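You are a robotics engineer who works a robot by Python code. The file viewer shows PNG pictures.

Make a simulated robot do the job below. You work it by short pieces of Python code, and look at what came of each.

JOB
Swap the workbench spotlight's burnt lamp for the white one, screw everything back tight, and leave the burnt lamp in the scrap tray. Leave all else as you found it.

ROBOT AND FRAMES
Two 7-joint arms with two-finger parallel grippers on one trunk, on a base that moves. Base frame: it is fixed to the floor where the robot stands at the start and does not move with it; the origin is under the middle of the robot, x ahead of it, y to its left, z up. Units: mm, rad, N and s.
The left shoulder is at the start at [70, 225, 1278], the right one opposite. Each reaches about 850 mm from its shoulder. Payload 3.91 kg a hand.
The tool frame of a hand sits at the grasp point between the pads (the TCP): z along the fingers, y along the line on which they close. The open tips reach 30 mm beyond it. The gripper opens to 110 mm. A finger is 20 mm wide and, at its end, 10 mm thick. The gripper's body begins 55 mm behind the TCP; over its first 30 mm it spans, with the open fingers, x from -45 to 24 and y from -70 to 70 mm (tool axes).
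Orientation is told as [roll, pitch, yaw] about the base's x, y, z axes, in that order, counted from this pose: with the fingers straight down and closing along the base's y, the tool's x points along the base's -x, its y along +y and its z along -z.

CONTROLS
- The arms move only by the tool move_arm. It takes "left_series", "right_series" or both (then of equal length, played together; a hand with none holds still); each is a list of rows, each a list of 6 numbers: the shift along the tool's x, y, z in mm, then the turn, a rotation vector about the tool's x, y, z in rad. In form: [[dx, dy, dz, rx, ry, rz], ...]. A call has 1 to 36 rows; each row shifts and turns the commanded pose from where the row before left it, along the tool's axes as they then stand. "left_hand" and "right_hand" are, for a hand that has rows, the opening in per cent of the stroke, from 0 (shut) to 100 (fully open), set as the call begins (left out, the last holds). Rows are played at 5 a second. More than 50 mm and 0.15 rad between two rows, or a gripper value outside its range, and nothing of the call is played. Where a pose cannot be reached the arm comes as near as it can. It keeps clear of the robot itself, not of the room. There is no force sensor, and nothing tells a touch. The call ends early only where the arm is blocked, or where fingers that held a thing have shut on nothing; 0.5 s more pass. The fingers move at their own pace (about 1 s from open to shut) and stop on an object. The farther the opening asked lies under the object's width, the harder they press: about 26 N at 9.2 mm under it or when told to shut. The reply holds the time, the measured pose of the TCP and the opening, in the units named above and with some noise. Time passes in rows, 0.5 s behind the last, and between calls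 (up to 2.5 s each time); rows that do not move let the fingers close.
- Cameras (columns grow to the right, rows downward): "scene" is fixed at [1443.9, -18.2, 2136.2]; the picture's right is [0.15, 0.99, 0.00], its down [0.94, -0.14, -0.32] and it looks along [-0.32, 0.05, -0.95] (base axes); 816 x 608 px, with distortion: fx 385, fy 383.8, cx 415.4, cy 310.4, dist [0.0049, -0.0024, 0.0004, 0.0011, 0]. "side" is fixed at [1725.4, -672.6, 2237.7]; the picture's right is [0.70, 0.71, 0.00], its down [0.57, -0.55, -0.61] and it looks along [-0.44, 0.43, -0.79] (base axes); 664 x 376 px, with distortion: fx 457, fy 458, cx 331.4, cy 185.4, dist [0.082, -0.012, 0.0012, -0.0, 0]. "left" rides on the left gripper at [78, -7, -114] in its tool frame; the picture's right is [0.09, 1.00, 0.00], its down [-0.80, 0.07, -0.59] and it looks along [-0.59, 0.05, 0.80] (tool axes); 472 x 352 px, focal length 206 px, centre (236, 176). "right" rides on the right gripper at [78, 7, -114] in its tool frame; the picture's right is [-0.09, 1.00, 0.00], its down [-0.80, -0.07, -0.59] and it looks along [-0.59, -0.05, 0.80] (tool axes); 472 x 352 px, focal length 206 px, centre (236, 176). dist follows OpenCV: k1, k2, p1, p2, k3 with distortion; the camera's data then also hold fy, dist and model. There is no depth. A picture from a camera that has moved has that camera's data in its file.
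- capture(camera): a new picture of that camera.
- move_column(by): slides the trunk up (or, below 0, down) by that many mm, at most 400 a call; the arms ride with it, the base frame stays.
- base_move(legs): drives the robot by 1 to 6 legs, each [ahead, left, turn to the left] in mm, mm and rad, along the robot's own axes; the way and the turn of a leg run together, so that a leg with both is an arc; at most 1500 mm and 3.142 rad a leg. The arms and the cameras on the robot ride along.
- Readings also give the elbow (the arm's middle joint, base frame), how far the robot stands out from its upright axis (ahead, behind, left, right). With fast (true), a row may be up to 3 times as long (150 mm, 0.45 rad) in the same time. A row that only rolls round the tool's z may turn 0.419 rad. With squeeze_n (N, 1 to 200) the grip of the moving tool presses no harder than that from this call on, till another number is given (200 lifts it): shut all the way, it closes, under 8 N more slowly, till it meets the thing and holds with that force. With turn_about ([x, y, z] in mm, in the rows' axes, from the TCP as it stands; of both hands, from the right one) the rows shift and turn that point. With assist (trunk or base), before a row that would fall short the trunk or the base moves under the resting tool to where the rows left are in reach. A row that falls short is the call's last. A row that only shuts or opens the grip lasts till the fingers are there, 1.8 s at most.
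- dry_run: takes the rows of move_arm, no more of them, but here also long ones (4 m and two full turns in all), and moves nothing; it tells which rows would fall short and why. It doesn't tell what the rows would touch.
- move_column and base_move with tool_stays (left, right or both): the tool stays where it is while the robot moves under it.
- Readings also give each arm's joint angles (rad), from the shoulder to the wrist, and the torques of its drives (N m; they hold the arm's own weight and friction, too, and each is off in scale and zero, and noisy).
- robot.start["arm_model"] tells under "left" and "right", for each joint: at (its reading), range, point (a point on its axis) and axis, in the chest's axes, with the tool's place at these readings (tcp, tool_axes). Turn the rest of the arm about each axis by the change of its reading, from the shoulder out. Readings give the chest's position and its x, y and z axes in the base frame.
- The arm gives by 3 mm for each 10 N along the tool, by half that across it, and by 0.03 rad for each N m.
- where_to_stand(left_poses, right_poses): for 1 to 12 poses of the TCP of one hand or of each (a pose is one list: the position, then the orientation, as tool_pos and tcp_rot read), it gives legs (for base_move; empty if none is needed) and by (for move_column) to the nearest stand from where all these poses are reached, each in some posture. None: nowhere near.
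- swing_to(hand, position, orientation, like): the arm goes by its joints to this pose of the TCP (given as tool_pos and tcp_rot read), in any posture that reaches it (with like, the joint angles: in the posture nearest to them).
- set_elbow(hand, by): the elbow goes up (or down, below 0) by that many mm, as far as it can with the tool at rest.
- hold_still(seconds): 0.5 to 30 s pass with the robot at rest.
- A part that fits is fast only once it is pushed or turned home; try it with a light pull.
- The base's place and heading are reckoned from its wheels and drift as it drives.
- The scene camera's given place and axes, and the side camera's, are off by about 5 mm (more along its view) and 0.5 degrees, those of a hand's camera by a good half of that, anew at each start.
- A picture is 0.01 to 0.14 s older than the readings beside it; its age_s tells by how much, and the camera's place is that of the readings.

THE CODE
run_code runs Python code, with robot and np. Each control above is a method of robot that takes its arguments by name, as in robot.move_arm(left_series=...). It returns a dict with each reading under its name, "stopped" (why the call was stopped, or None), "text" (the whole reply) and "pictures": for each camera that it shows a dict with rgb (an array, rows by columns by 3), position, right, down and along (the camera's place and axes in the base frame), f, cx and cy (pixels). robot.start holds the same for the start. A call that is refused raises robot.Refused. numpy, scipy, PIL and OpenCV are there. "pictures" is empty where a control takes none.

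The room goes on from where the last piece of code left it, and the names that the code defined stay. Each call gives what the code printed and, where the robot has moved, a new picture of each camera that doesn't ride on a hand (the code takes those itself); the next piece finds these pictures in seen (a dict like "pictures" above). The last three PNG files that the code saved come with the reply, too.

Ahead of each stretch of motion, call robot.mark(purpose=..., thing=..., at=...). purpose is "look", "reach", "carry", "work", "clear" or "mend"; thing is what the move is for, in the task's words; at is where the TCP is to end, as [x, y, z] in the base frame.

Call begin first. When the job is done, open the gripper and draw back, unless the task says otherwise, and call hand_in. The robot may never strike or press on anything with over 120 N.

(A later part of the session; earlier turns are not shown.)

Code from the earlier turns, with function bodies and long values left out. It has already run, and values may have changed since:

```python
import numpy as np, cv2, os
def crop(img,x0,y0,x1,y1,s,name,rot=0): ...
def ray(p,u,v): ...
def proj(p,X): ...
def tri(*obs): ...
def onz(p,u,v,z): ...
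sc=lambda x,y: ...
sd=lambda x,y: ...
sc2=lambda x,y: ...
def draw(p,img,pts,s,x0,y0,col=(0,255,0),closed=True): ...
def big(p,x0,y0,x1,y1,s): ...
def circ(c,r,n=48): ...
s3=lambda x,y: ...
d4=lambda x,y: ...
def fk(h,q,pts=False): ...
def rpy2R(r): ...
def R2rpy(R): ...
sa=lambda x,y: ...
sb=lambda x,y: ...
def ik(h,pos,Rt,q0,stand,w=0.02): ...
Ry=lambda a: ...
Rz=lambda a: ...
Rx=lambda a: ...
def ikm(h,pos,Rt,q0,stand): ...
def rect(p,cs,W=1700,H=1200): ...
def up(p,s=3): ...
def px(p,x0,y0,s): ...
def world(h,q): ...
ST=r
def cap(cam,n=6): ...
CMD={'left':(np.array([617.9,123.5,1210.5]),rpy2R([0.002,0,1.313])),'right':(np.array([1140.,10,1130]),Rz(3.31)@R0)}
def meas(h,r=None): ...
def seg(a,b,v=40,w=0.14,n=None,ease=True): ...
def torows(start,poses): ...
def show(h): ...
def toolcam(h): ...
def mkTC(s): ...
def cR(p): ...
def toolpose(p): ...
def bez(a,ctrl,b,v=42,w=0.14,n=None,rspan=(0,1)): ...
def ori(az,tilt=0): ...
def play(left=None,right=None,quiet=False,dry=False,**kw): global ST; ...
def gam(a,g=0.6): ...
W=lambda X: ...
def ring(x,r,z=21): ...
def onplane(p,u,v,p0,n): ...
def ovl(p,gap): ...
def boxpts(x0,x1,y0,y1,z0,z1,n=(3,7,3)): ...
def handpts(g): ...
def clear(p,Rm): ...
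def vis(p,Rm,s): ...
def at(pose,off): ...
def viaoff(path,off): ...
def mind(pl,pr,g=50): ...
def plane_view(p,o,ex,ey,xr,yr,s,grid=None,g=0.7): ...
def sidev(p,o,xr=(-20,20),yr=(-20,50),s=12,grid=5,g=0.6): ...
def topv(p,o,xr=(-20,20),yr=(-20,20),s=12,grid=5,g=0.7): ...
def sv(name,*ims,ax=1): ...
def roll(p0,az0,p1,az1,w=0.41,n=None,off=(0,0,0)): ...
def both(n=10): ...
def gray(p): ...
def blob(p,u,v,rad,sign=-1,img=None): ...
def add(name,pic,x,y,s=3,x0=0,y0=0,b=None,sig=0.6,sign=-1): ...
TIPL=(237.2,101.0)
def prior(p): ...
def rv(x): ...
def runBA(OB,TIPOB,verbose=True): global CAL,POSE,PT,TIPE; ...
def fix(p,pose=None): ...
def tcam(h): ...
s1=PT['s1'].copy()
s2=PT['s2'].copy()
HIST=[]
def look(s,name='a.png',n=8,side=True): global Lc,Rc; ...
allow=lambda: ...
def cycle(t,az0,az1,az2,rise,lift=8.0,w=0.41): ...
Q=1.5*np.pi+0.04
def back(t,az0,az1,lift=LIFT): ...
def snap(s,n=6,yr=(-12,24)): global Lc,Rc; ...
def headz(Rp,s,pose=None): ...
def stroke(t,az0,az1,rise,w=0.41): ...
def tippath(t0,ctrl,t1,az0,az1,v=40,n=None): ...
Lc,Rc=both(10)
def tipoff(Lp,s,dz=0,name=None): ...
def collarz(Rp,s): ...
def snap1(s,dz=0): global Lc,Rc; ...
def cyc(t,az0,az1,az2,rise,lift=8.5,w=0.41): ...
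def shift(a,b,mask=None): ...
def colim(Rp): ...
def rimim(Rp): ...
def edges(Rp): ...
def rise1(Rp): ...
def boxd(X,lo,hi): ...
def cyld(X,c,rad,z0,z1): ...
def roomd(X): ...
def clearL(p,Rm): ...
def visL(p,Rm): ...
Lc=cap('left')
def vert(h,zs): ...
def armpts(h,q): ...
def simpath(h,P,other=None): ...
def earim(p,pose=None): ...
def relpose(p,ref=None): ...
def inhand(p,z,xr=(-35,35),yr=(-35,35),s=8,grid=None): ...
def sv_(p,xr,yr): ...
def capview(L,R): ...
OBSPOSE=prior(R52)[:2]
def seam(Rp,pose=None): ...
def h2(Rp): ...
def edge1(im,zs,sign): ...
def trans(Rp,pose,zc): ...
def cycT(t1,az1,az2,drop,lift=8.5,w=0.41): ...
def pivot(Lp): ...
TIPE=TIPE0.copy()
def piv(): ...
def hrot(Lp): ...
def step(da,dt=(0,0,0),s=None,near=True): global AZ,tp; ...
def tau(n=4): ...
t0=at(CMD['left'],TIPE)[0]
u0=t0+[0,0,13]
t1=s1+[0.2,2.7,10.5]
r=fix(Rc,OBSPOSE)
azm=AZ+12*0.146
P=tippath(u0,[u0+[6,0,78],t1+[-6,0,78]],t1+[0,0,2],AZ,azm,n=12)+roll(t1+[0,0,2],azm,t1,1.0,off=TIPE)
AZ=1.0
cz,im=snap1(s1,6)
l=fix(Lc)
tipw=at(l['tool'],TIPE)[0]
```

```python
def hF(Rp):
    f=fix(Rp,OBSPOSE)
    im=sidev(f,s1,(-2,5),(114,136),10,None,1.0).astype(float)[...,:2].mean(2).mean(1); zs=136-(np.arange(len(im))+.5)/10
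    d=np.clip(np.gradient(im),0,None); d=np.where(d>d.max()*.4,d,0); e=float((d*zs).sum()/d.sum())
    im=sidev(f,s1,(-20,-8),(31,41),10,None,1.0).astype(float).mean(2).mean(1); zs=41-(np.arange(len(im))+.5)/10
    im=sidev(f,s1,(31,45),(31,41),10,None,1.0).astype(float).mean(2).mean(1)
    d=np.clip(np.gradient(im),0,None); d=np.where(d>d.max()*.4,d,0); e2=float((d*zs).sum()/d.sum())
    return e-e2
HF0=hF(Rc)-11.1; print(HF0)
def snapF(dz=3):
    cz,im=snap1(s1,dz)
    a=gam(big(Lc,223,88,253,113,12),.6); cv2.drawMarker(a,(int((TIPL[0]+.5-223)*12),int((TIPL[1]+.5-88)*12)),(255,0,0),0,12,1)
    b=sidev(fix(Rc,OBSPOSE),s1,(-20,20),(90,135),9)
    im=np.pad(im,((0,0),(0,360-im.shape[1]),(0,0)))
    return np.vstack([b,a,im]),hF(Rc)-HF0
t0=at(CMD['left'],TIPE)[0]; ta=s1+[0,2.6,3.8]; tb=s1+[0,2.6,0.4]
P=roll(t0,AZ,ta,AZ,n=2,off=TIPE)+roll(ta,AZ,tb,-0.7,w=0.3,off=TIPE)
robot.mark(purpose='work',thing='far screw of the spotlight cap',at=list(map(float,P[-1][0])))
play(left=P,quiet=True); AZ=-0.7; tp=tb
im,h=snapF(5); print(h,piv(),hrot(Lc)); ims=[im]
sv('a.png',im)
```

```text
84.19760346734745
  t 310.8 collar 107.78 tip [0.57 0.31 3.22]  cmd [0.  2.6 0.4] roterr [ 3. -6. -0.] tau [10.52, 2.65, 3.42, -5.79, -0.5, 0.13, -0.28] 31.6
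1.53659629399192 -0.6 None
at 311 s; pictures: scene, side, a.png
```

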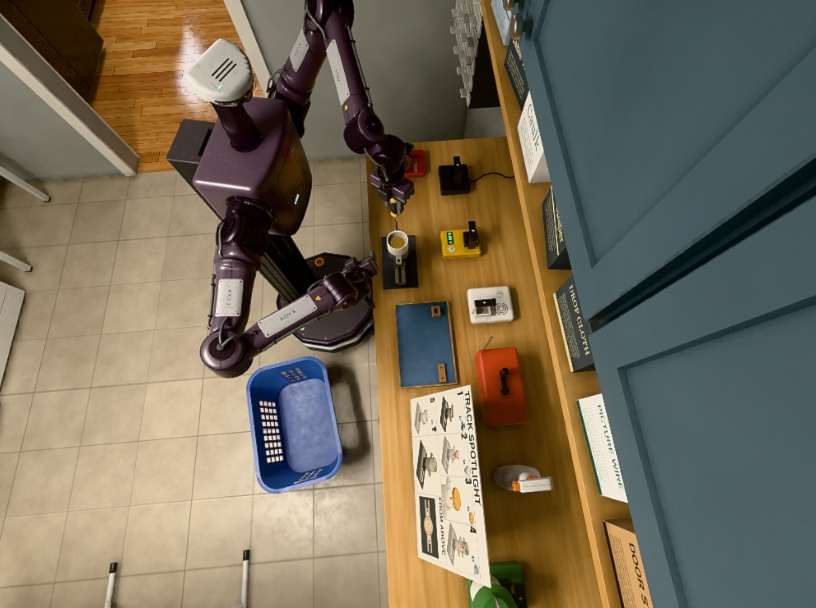

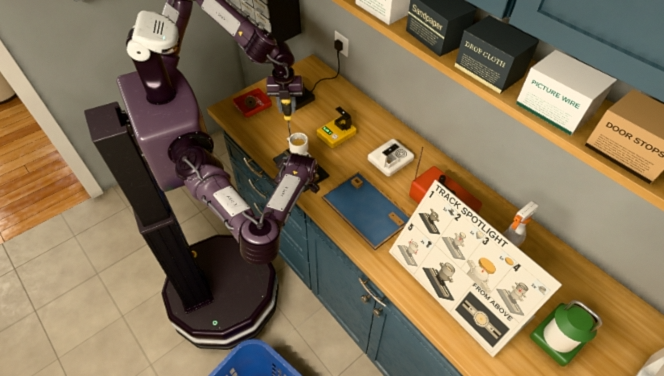

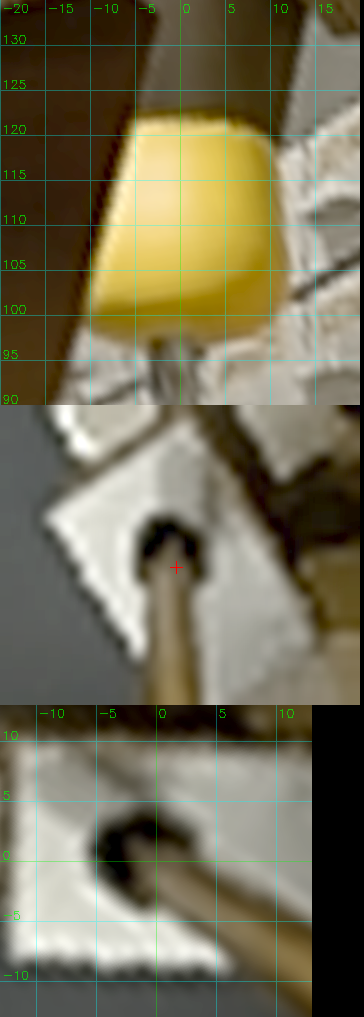

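```python
tb=s1+[0,2.6,-0.5]
P=roll(tp,AZ,tb,-4.6,w=0.33,off=TIPE)
play(left=P,dry=True)
play(left=P,quiet=True); AZ=-4.6; tp=tb
im,h=snapF(4); print(h,piv(),hrot(Lc)); ims.append(im)
print([ (k,v) for k,v in ST.items() if 'allow' in k], ST['left_joint angles'])
sv('a.png',*ims)
```

```text
12 every row is in reach
  t 313.7 collar 107.36 tip [-0.9   0.15  2.52]  cmd [ 0.   2.6 -0.5] roterr [ 1.  0. -3.] tau [8.77, 2.85, 3.01, -5.52, -0.03, 0.09, -0.28] 31.6
1.411781396361647 -1.1 3.1
[("left joints allow a turn about the tool's z of", [0.698, -5.76])] [2.683, 0.056, -2.246, 1.815, -0.698, 0.942, -2.539]
at 314 s; pictures: scene, side, a.png
```

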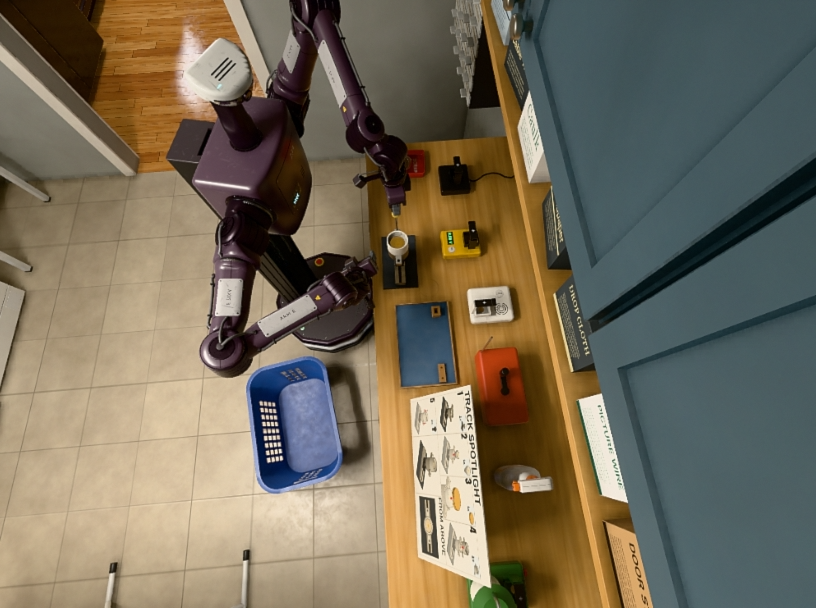

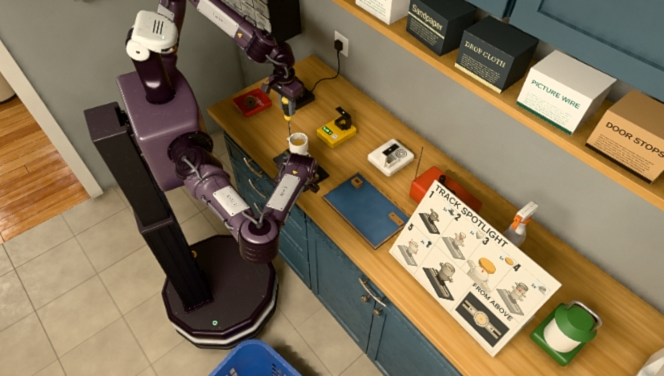

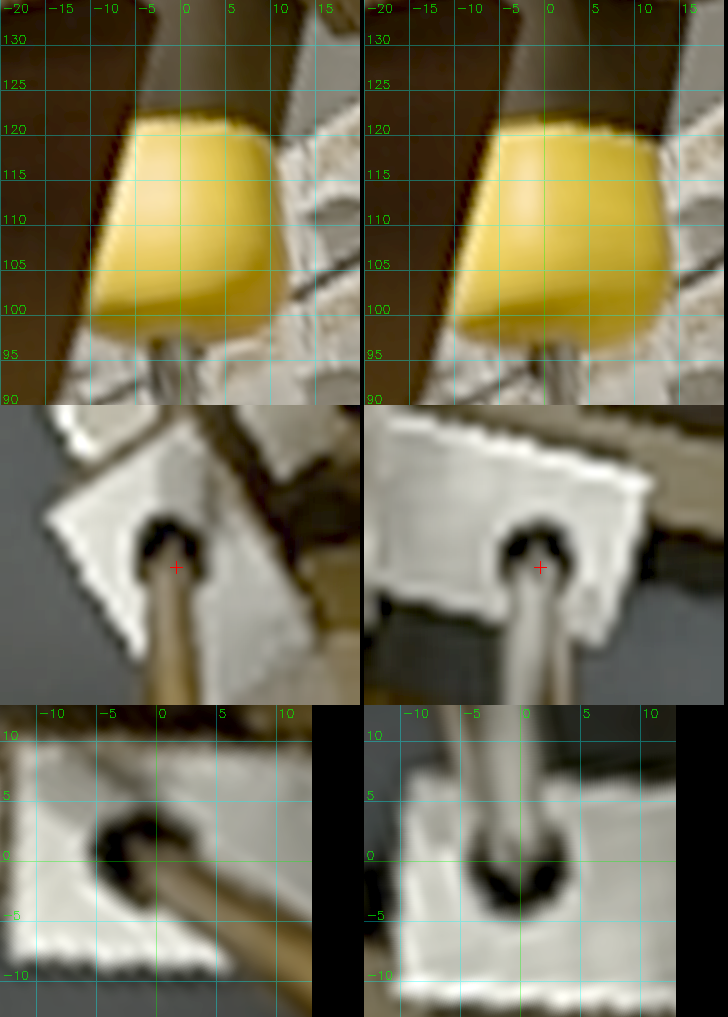

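```python
def cycF(z,xy=(0,2.6),az2=-4.6,drop=0.6,w=0.33):
    global AZ,tp
    t1=s1+[xy[0],xy[1],z]
    P=cycT(t1,AZ+Q,az2,drop,w=w)
    robot.mark(purpose='work',thing='far screw of the spotlight cap',at=list(map(float,P[-1][0])))
    play(left=P,quiet=True); AZ=az2; tp=at(CMD['left'],TIPE)[0]
    im,h=snapF(z+4.5); print('   hF',round(h,2),'piv',piv(),'hrot',hrot(Lc)); ims.append(im); return h
h=cycF(-0.9)
sv('a.png',*ims[-4:])
```

```text
t 320.4 collar 106.79 tip [-0.96 -0.73  1.92]  cmd [ 0.   2.6 -1.5] roterr [-7.  4. -0.] tau [9.67, 4.27, 2.99, -6.27, 0.1, -0.37, -0.24] 31.6
   hF 0.79 piv -0.5 hrot 3.2
at 320 s; pictures: scene, side, a.png
```

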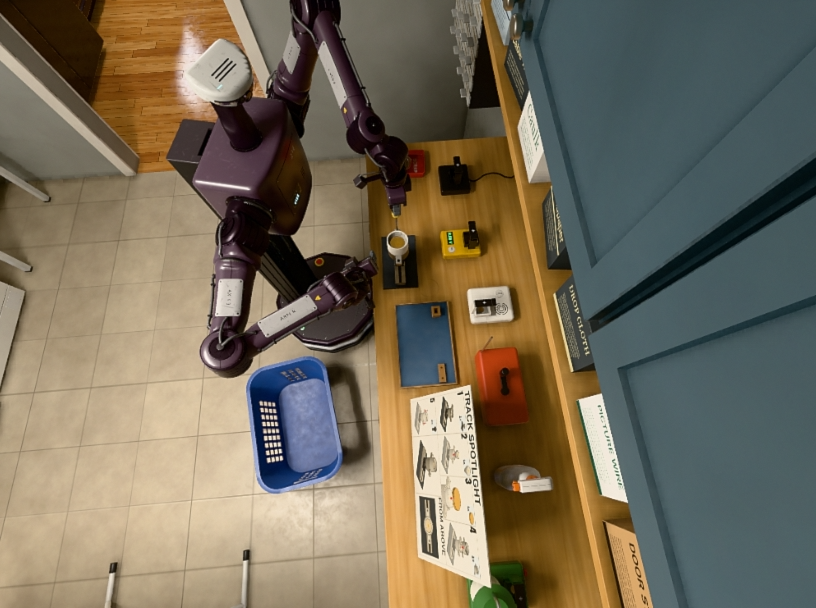

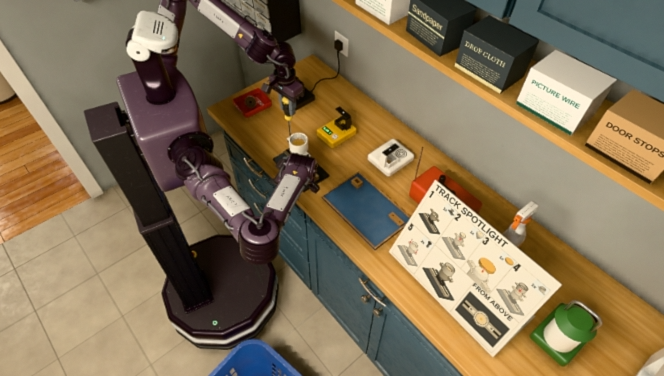

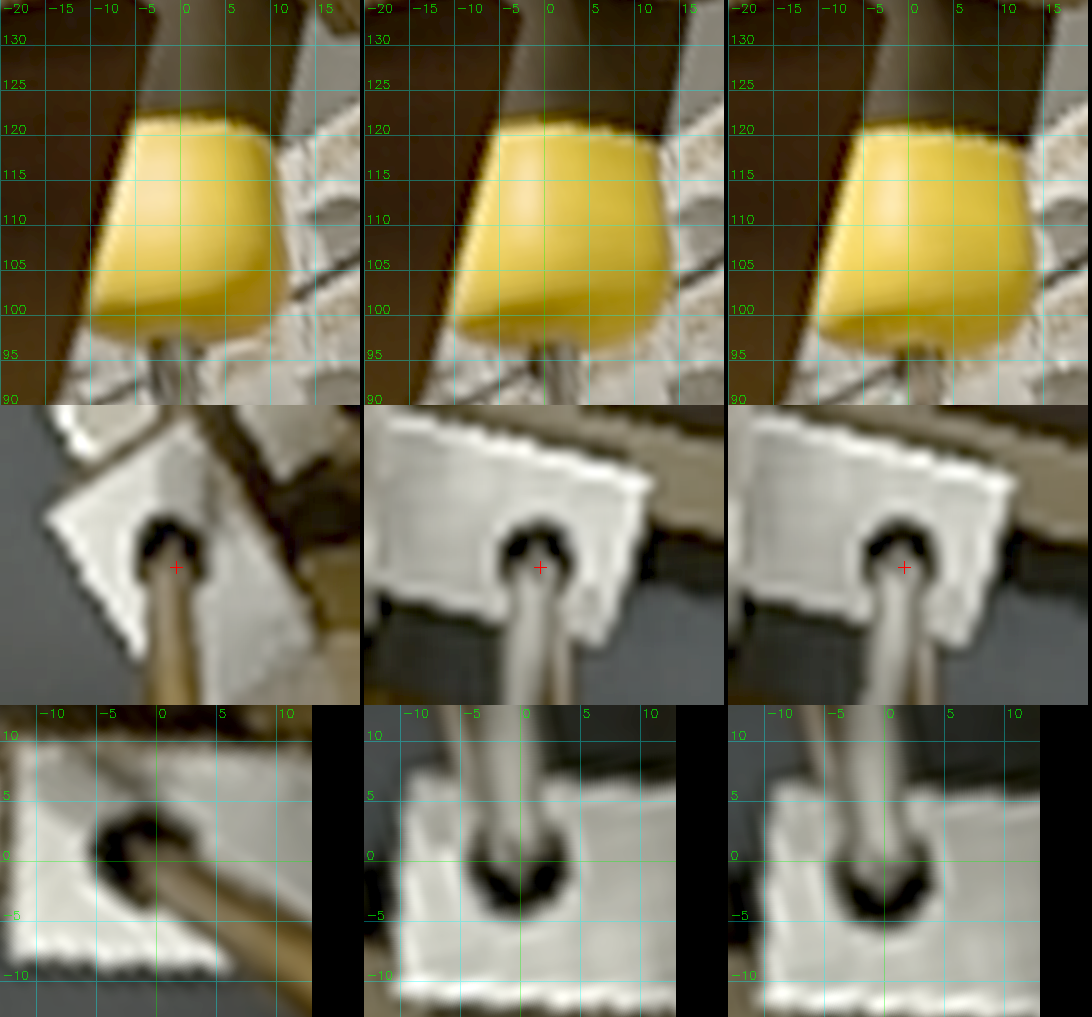

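```python
hp=h
for z in (-1.5,-2.1,-2.7):
    h=cycF(z)
    if not(-0.9<h-hp<-0.3) or abs(piv()+0.7)>2 or ST['left_joint torques'][6]<-0.4: print('check'); break
    hp=h
sv('a.png',*ims[-4:])
```

```text
t 327.0 collar 106.54 tip [-1.52 -0.56  1.8 ]  cmd [ 0.   2.6 -2.1] roterr [-0. -0.  1.] tau [11.06, 3.86, 4.09, -6.38, 0.2, 0.18, -0.31] 31.6
   hF -0.07 piv -0.1 hrot 2.8
  t 333.6 collar 106.06 tip [-1.28 -0.15  1.04]  cmd [ 0.   2.6 -2.7] roterr [2. 1. 0.] tau [11.1, 3.82, 3.6, -6.58, -0.04, 0.46, -0.28] 31.6
   hF -0.44 piv -0.1 hrot 3.1
  t 340.3 collar 105.73 tip [-1.21  0.36  0.22]  cmd [ 0.   2.6 -3.3] roterr [0. 4. 4.] tau [9.78, 4.0, 3.69, -6.34, 0.12, 0.34, -0.26] 31.6
   hF -1.09 piv 0.2 hrot 3.2
at 340 s; pictures: scene, side, a.png
```

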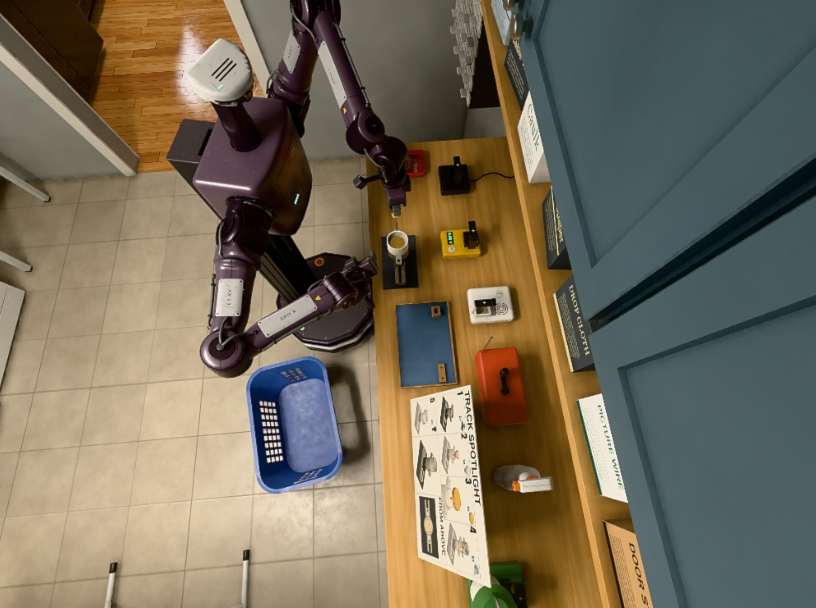

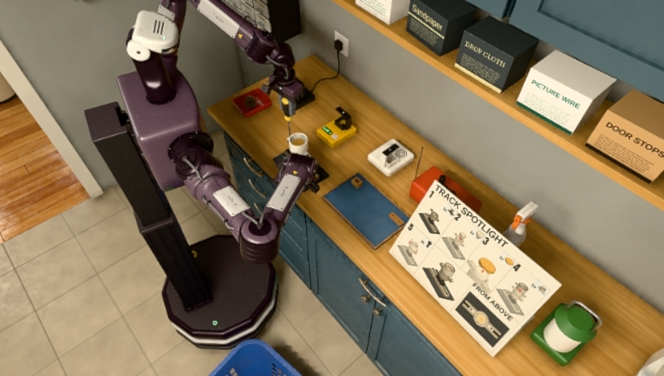

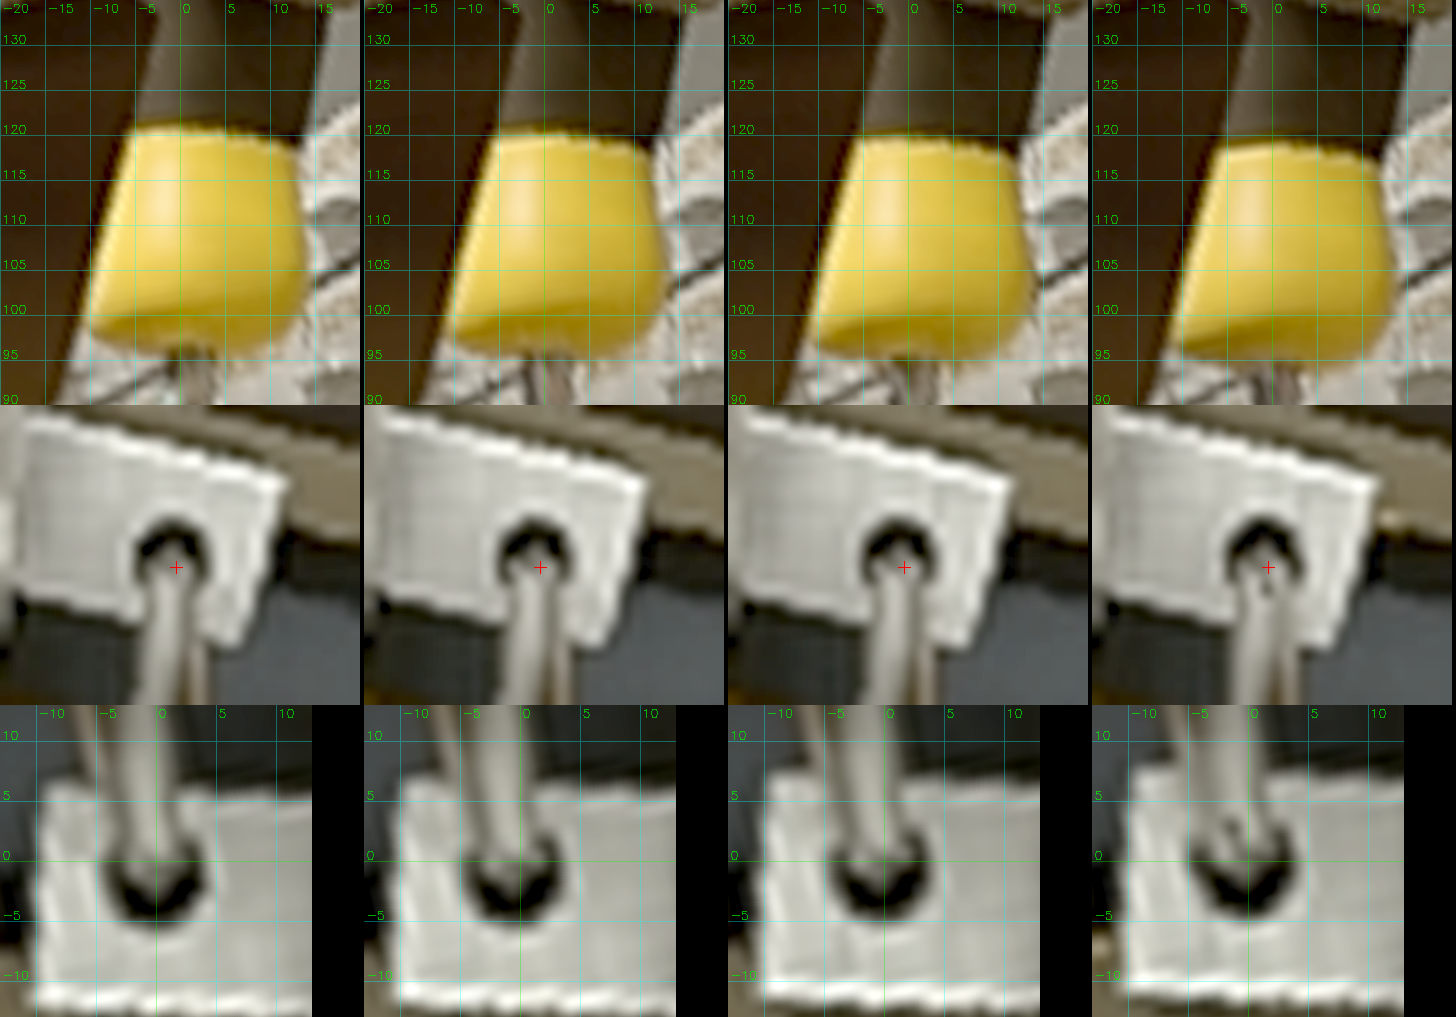

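```python
h=cycF(-3.5,xy=(-0.2,2.6),az2=-2.5,drop=0.35)
def stepF(da,dz,w=0.35):
    global AZ,tp
    t0=at(CMD['left'],TIPE)[0]; tp=t0+[0,0,dz]
    play(left=roll(t0,AZ,tp,AZ+da,w=w+1e-6,off=TIPE),quiet=True); AZ+=da
    im,h=snapF(1); ims.append(im); t7=ST['left_joint torques'][6]
    print('   AZ',round(AZ,2),'hF',round(h,2),'piv',piv(),'hrot',hrot(Lc),'tau7',t7); return h,t7
t7=ST['left_joint torques'][6]
for i in range(3):
    if t7<-0.345 or h>-0.3 or abs(piv())>2.5: break
    h,t7=stepF(-0.7,-0.1)
sv('a.png',*ims[-5:])
```

```text
t 345.7 collar 107.62 tip [0.94 0.2  2.99]  cmd [-0.2   2.6  -3.85] roterr [-2. -5.  6.] tau [10.46, 3.01, 2.52, -5.12, -0.36, 0.11, -0.28] 31.6
   hF 1.5 piv 0.5 hrot None
at 346 s; pictures: scene, side, a.png
```

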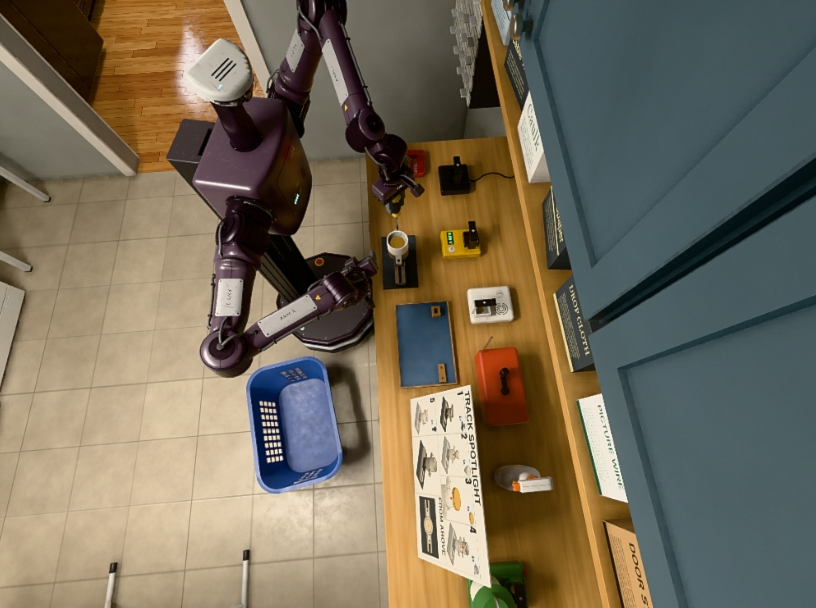

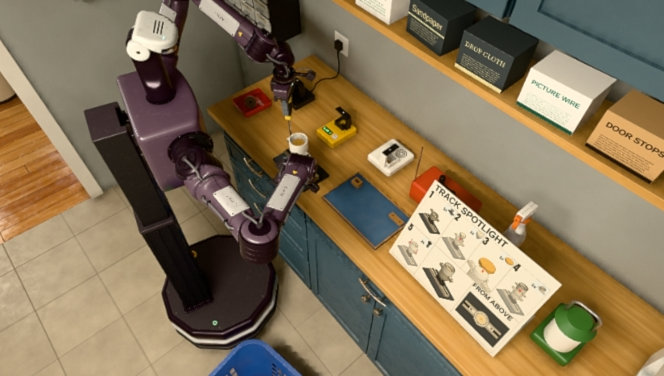

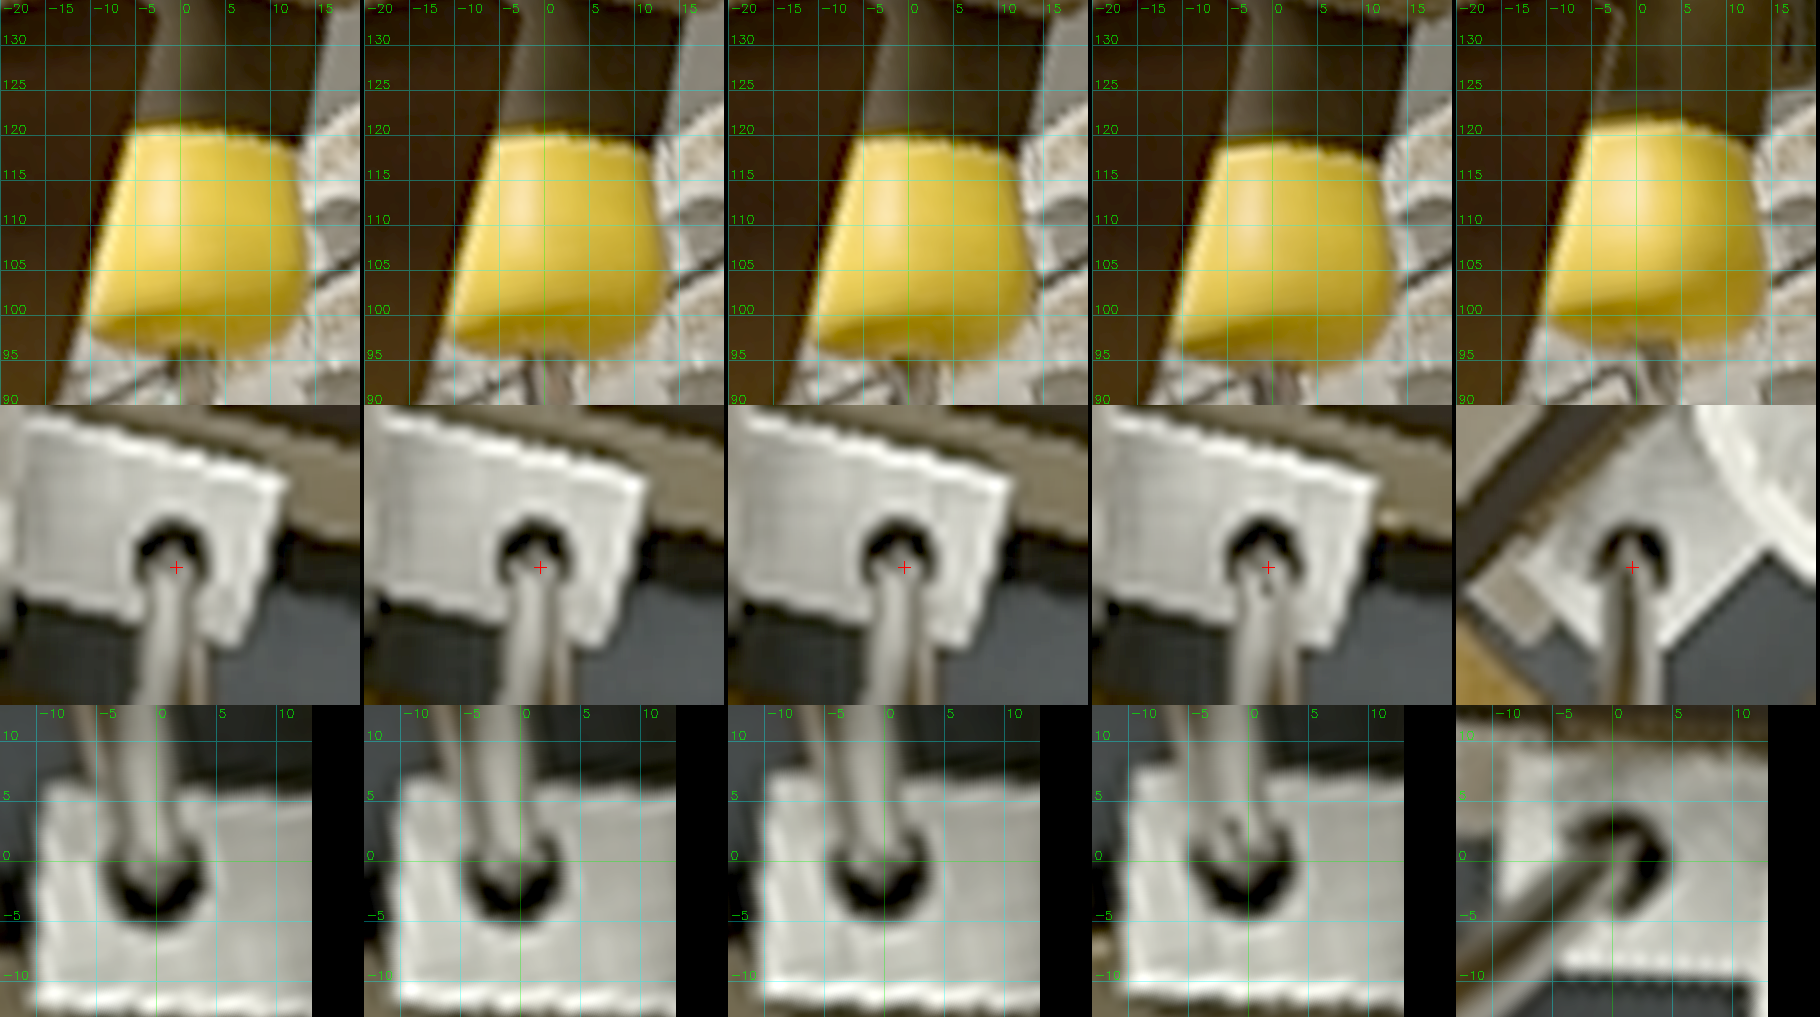

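```python
t0=at(CMD['left'],TIPE)[0]; t1=s1+[0.2,3.1,-3.3]; az1=-4.6+Q
u0=t0+[0,0,9]; u1=t1+[0,0,8]
P=roll(t0,AZ,u0,AZ,n=2,off=TIPE)+roll(u0,AZ,u1,az1,off=TIPE)+roll(u1,az1,t1,az1,n=3,off=TIPE)
robot.mark(purpose='mend',thing='screwdriver tip into the far screw',at=list(map(float,P[-1][0])))
play(left=P,quiet=True); AZ=az1; tp=t1
im,h=snapF(1.5); ims.append(im); print(h,piv(),hrot(Lc))
sv('a.png',*ims[-3:])
```

```text
t 348.4 collar 107.12 tip [-0.55  1.45  3.07]  cmd [ 0.2  3.1 -3.3] roterr [3. 3. 1.] tau [10.65, 1.74, 5.46, -5.48, 0.1, 0.05, -0.23] 31.6
1.1398567207423298 0.5 None
at 348 s; pictures: scene, side, a.png
```

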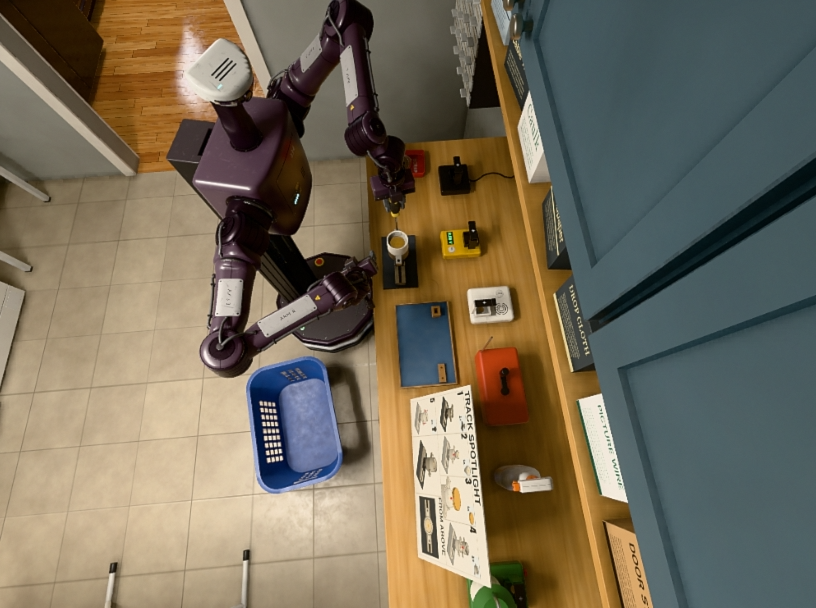

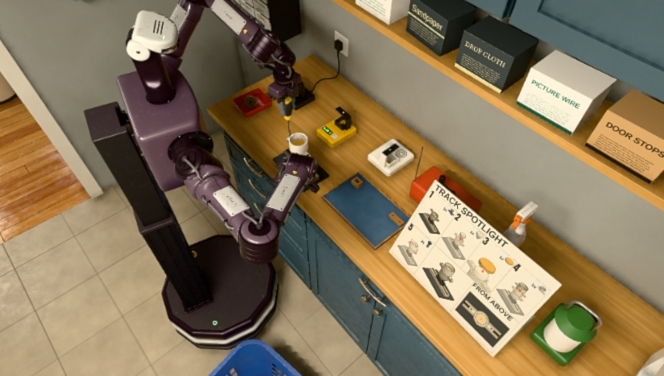

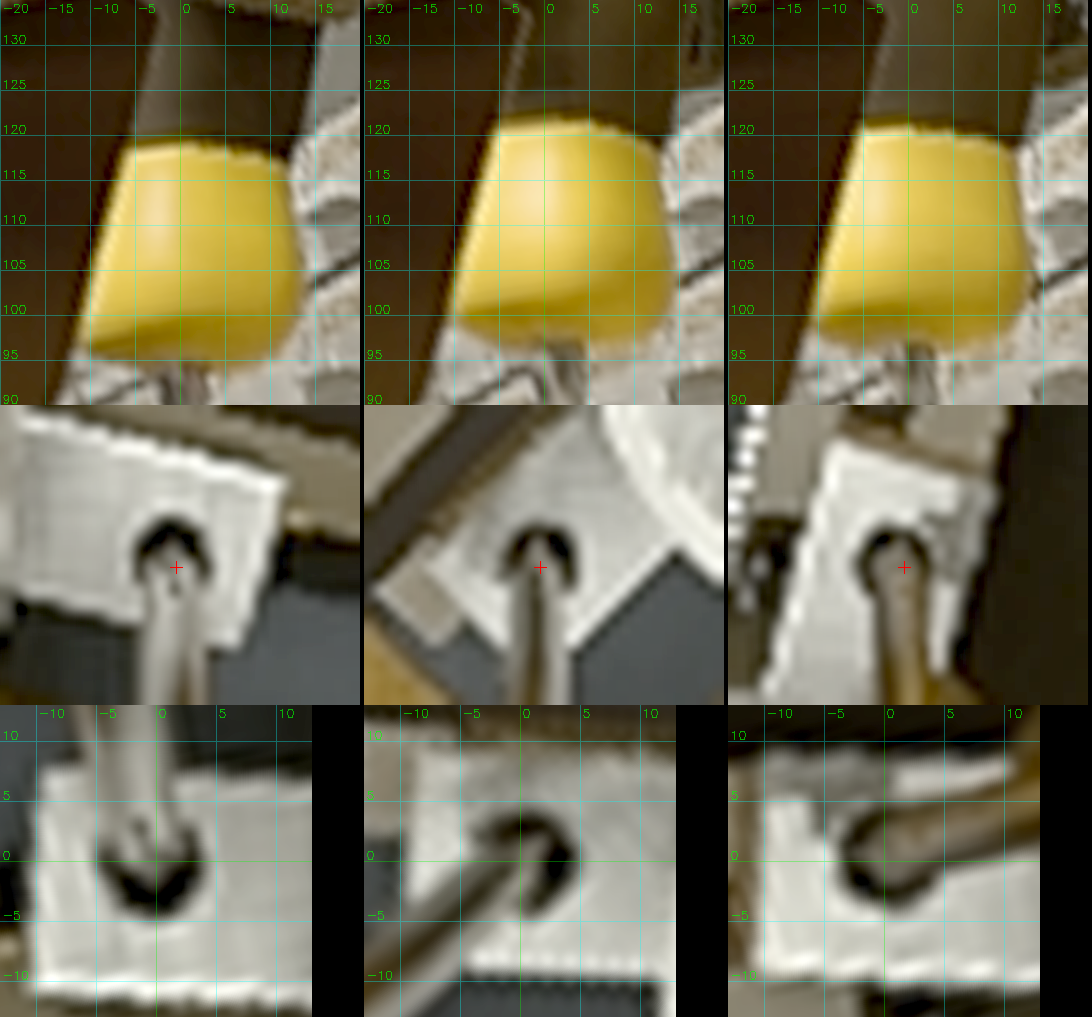

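```python
t0=at(CMD['left'],TIPE)[0]; t1=s1+[1.6,2.9,-3.2]
u0=t0+[0,0,8]; u1=t1+[0,0,8]; ta=t1+[0,0,2.5]; tb=s1+[1.0,2.8,-3.3]
P=roll(t0,AZ,u0,AZ,n=1,off=TIPE)+roll(u0,AZ,u1,AZ,n=2,off=TIPE)+roll(u1,AZ,ta,AZ,n=2,off=TIPE)+roll(ta,AZ,tb,AZ-1.3,w=0.28,off=TIPE)
robot.mark(purpose='mend',thing='screwdriver tip into the far screw',at=list(map(float,P[-1][0])))
play(left=P,quiet=True); AZ-=1.3; tp=tb
im,h=snapF(1.5); ims.append(im); print(h,piv(),hrot(Lc))
sv('a.png',*ims[-4:])
```

```text
t 351.0 collar 106.12 tip [ 1.45 -0.3   1.67]  cmd [ 1.   2.8 -3.3] roterr [-8. -8.  0.] tau [11.32, 2.87, 4.18, -5.91, -0.69, 0.12, -0.24] 31.6
-0.4699264253627291 0.5 None
at 351 s; pictures: scene, side, a.png
```

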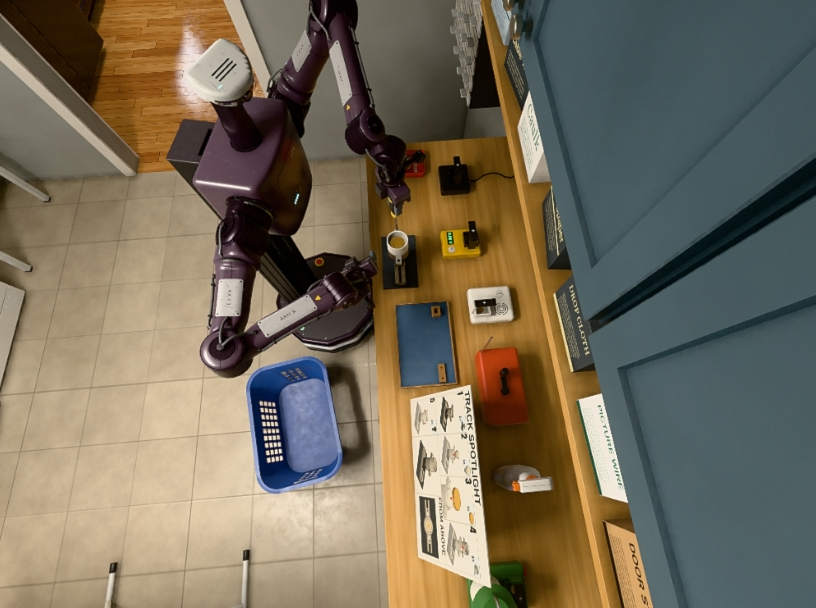

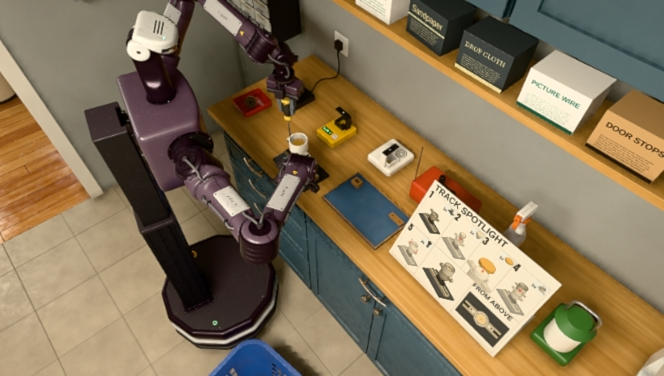

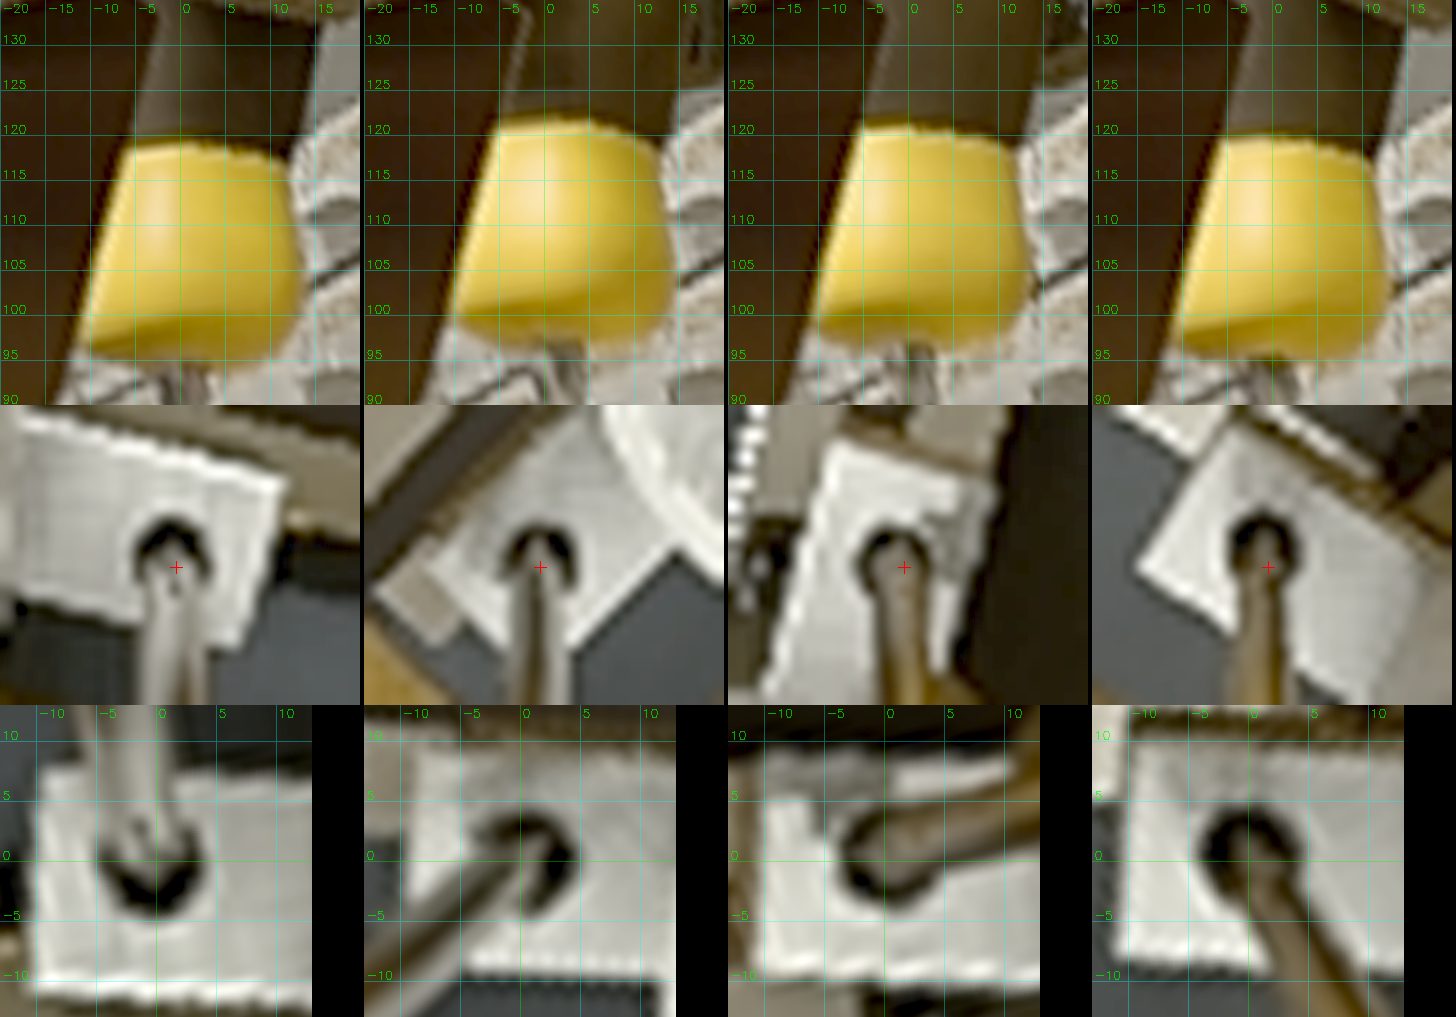

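```python
def stepF(da,dt,w=0.35):
    global AZ,tp
    t0=at(CMD['left'],TIPE)[0]; tp=t0+np.array(dt,float)
    play(left=roll(t0,AZ,tp,AZ+da,w=w+1e-6,off=TIPE),quiet=True); AZ+=da
    im,h=snapF(1); ims.append(im); t7=ST['left_joint torques'][6]
    print('   AZ',round(AZ,2),'hF',round(h,2),'piv',piv(),'hrot',hrot(Lc),'tau7',t7); return h,t7
robot.mark(purpose='work',thing='far screw of the spotlight cap',at=list(map(float,CMD['left'][0])))
for da,dt in ((-1.0,(-0.6,-0.1,-0.2)),(-0.7,(-0.4,-0.1,-0.15)),(-0.7,(0,0,-0.1)),(-0.7,(0,0,-0.1)),(-0.6,(0,0,-0.1))):
    h,t7=stepF(da,dt)
    if t7<-0.345 or h>-0.2 or abs(piv())>2.5: break
sv('a.png',*ims[-5:])
```

```text
t 352.0 collar 105.84 tip [ 0.37 -1.7   1.37]  cmd [ 0.4  2.7 -3.5] roterr [-8. -6.  5.] tau [12.34, 3.56, 3.64, -6.47, -0.45, -0.32, -0.21] 31.6
   AZ -2.15 hF -0.76 piv 0.5 hrot None tau7 -0.21
  t 352.8 collar 104.9 tip [-0.17 -1.9   0.69]  cmd [ 0.    2.6  -3.65] roterr [-9. -6.  4.] tau [12.94, 4.03, 3.56, -7.3, -0.65, -0.25, -0.12] 31.6
   AZ -2.85 hF -1.88 piv 0.4 hrot 1.1 tau7 -0.12
  t 353.7 collar 105.69 tip [-0.7  -1.18 -0.4 ]  cmd [ 0.    2.6  -3.75] roterr [-10.   2.   5.] tau [12.25, 4.14, 4.11, -6.98, -0.3, -0.5, -0.17] 31.6
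   AZ -3.55 hF -2.16 piv 0.4 hrot 2.3 tau7 -0.17
  t 354.5 collar 105.22 tip [-2.1  -0.53  0.13]  cmd [ 0.    2.6  -3.85] roterr [-3.  1.  3.] tau [11.61, 3.49, 4.0, -5.76, -0.18, 0.02, -0.17] 31.6
   AZ -4.25 hF -1.83 piv 0.4 hrot 2.9 tau7 -0.17
  t 355.4 collar 105.2 tip [ 0.05  0.13 -0.24]  cmd [ 0.    2.6  -3.95] roterr [1. 1. 1.] tau [11.11, 3.7, 3.56, -6.29, 0.05, 0.32, -0.23] 31.6
   AZ -4.85 hF -1.89 piv 0.4 hrot 3.7 tau7 -0.23
at 355 s; pictures: scene, side, a.png
```

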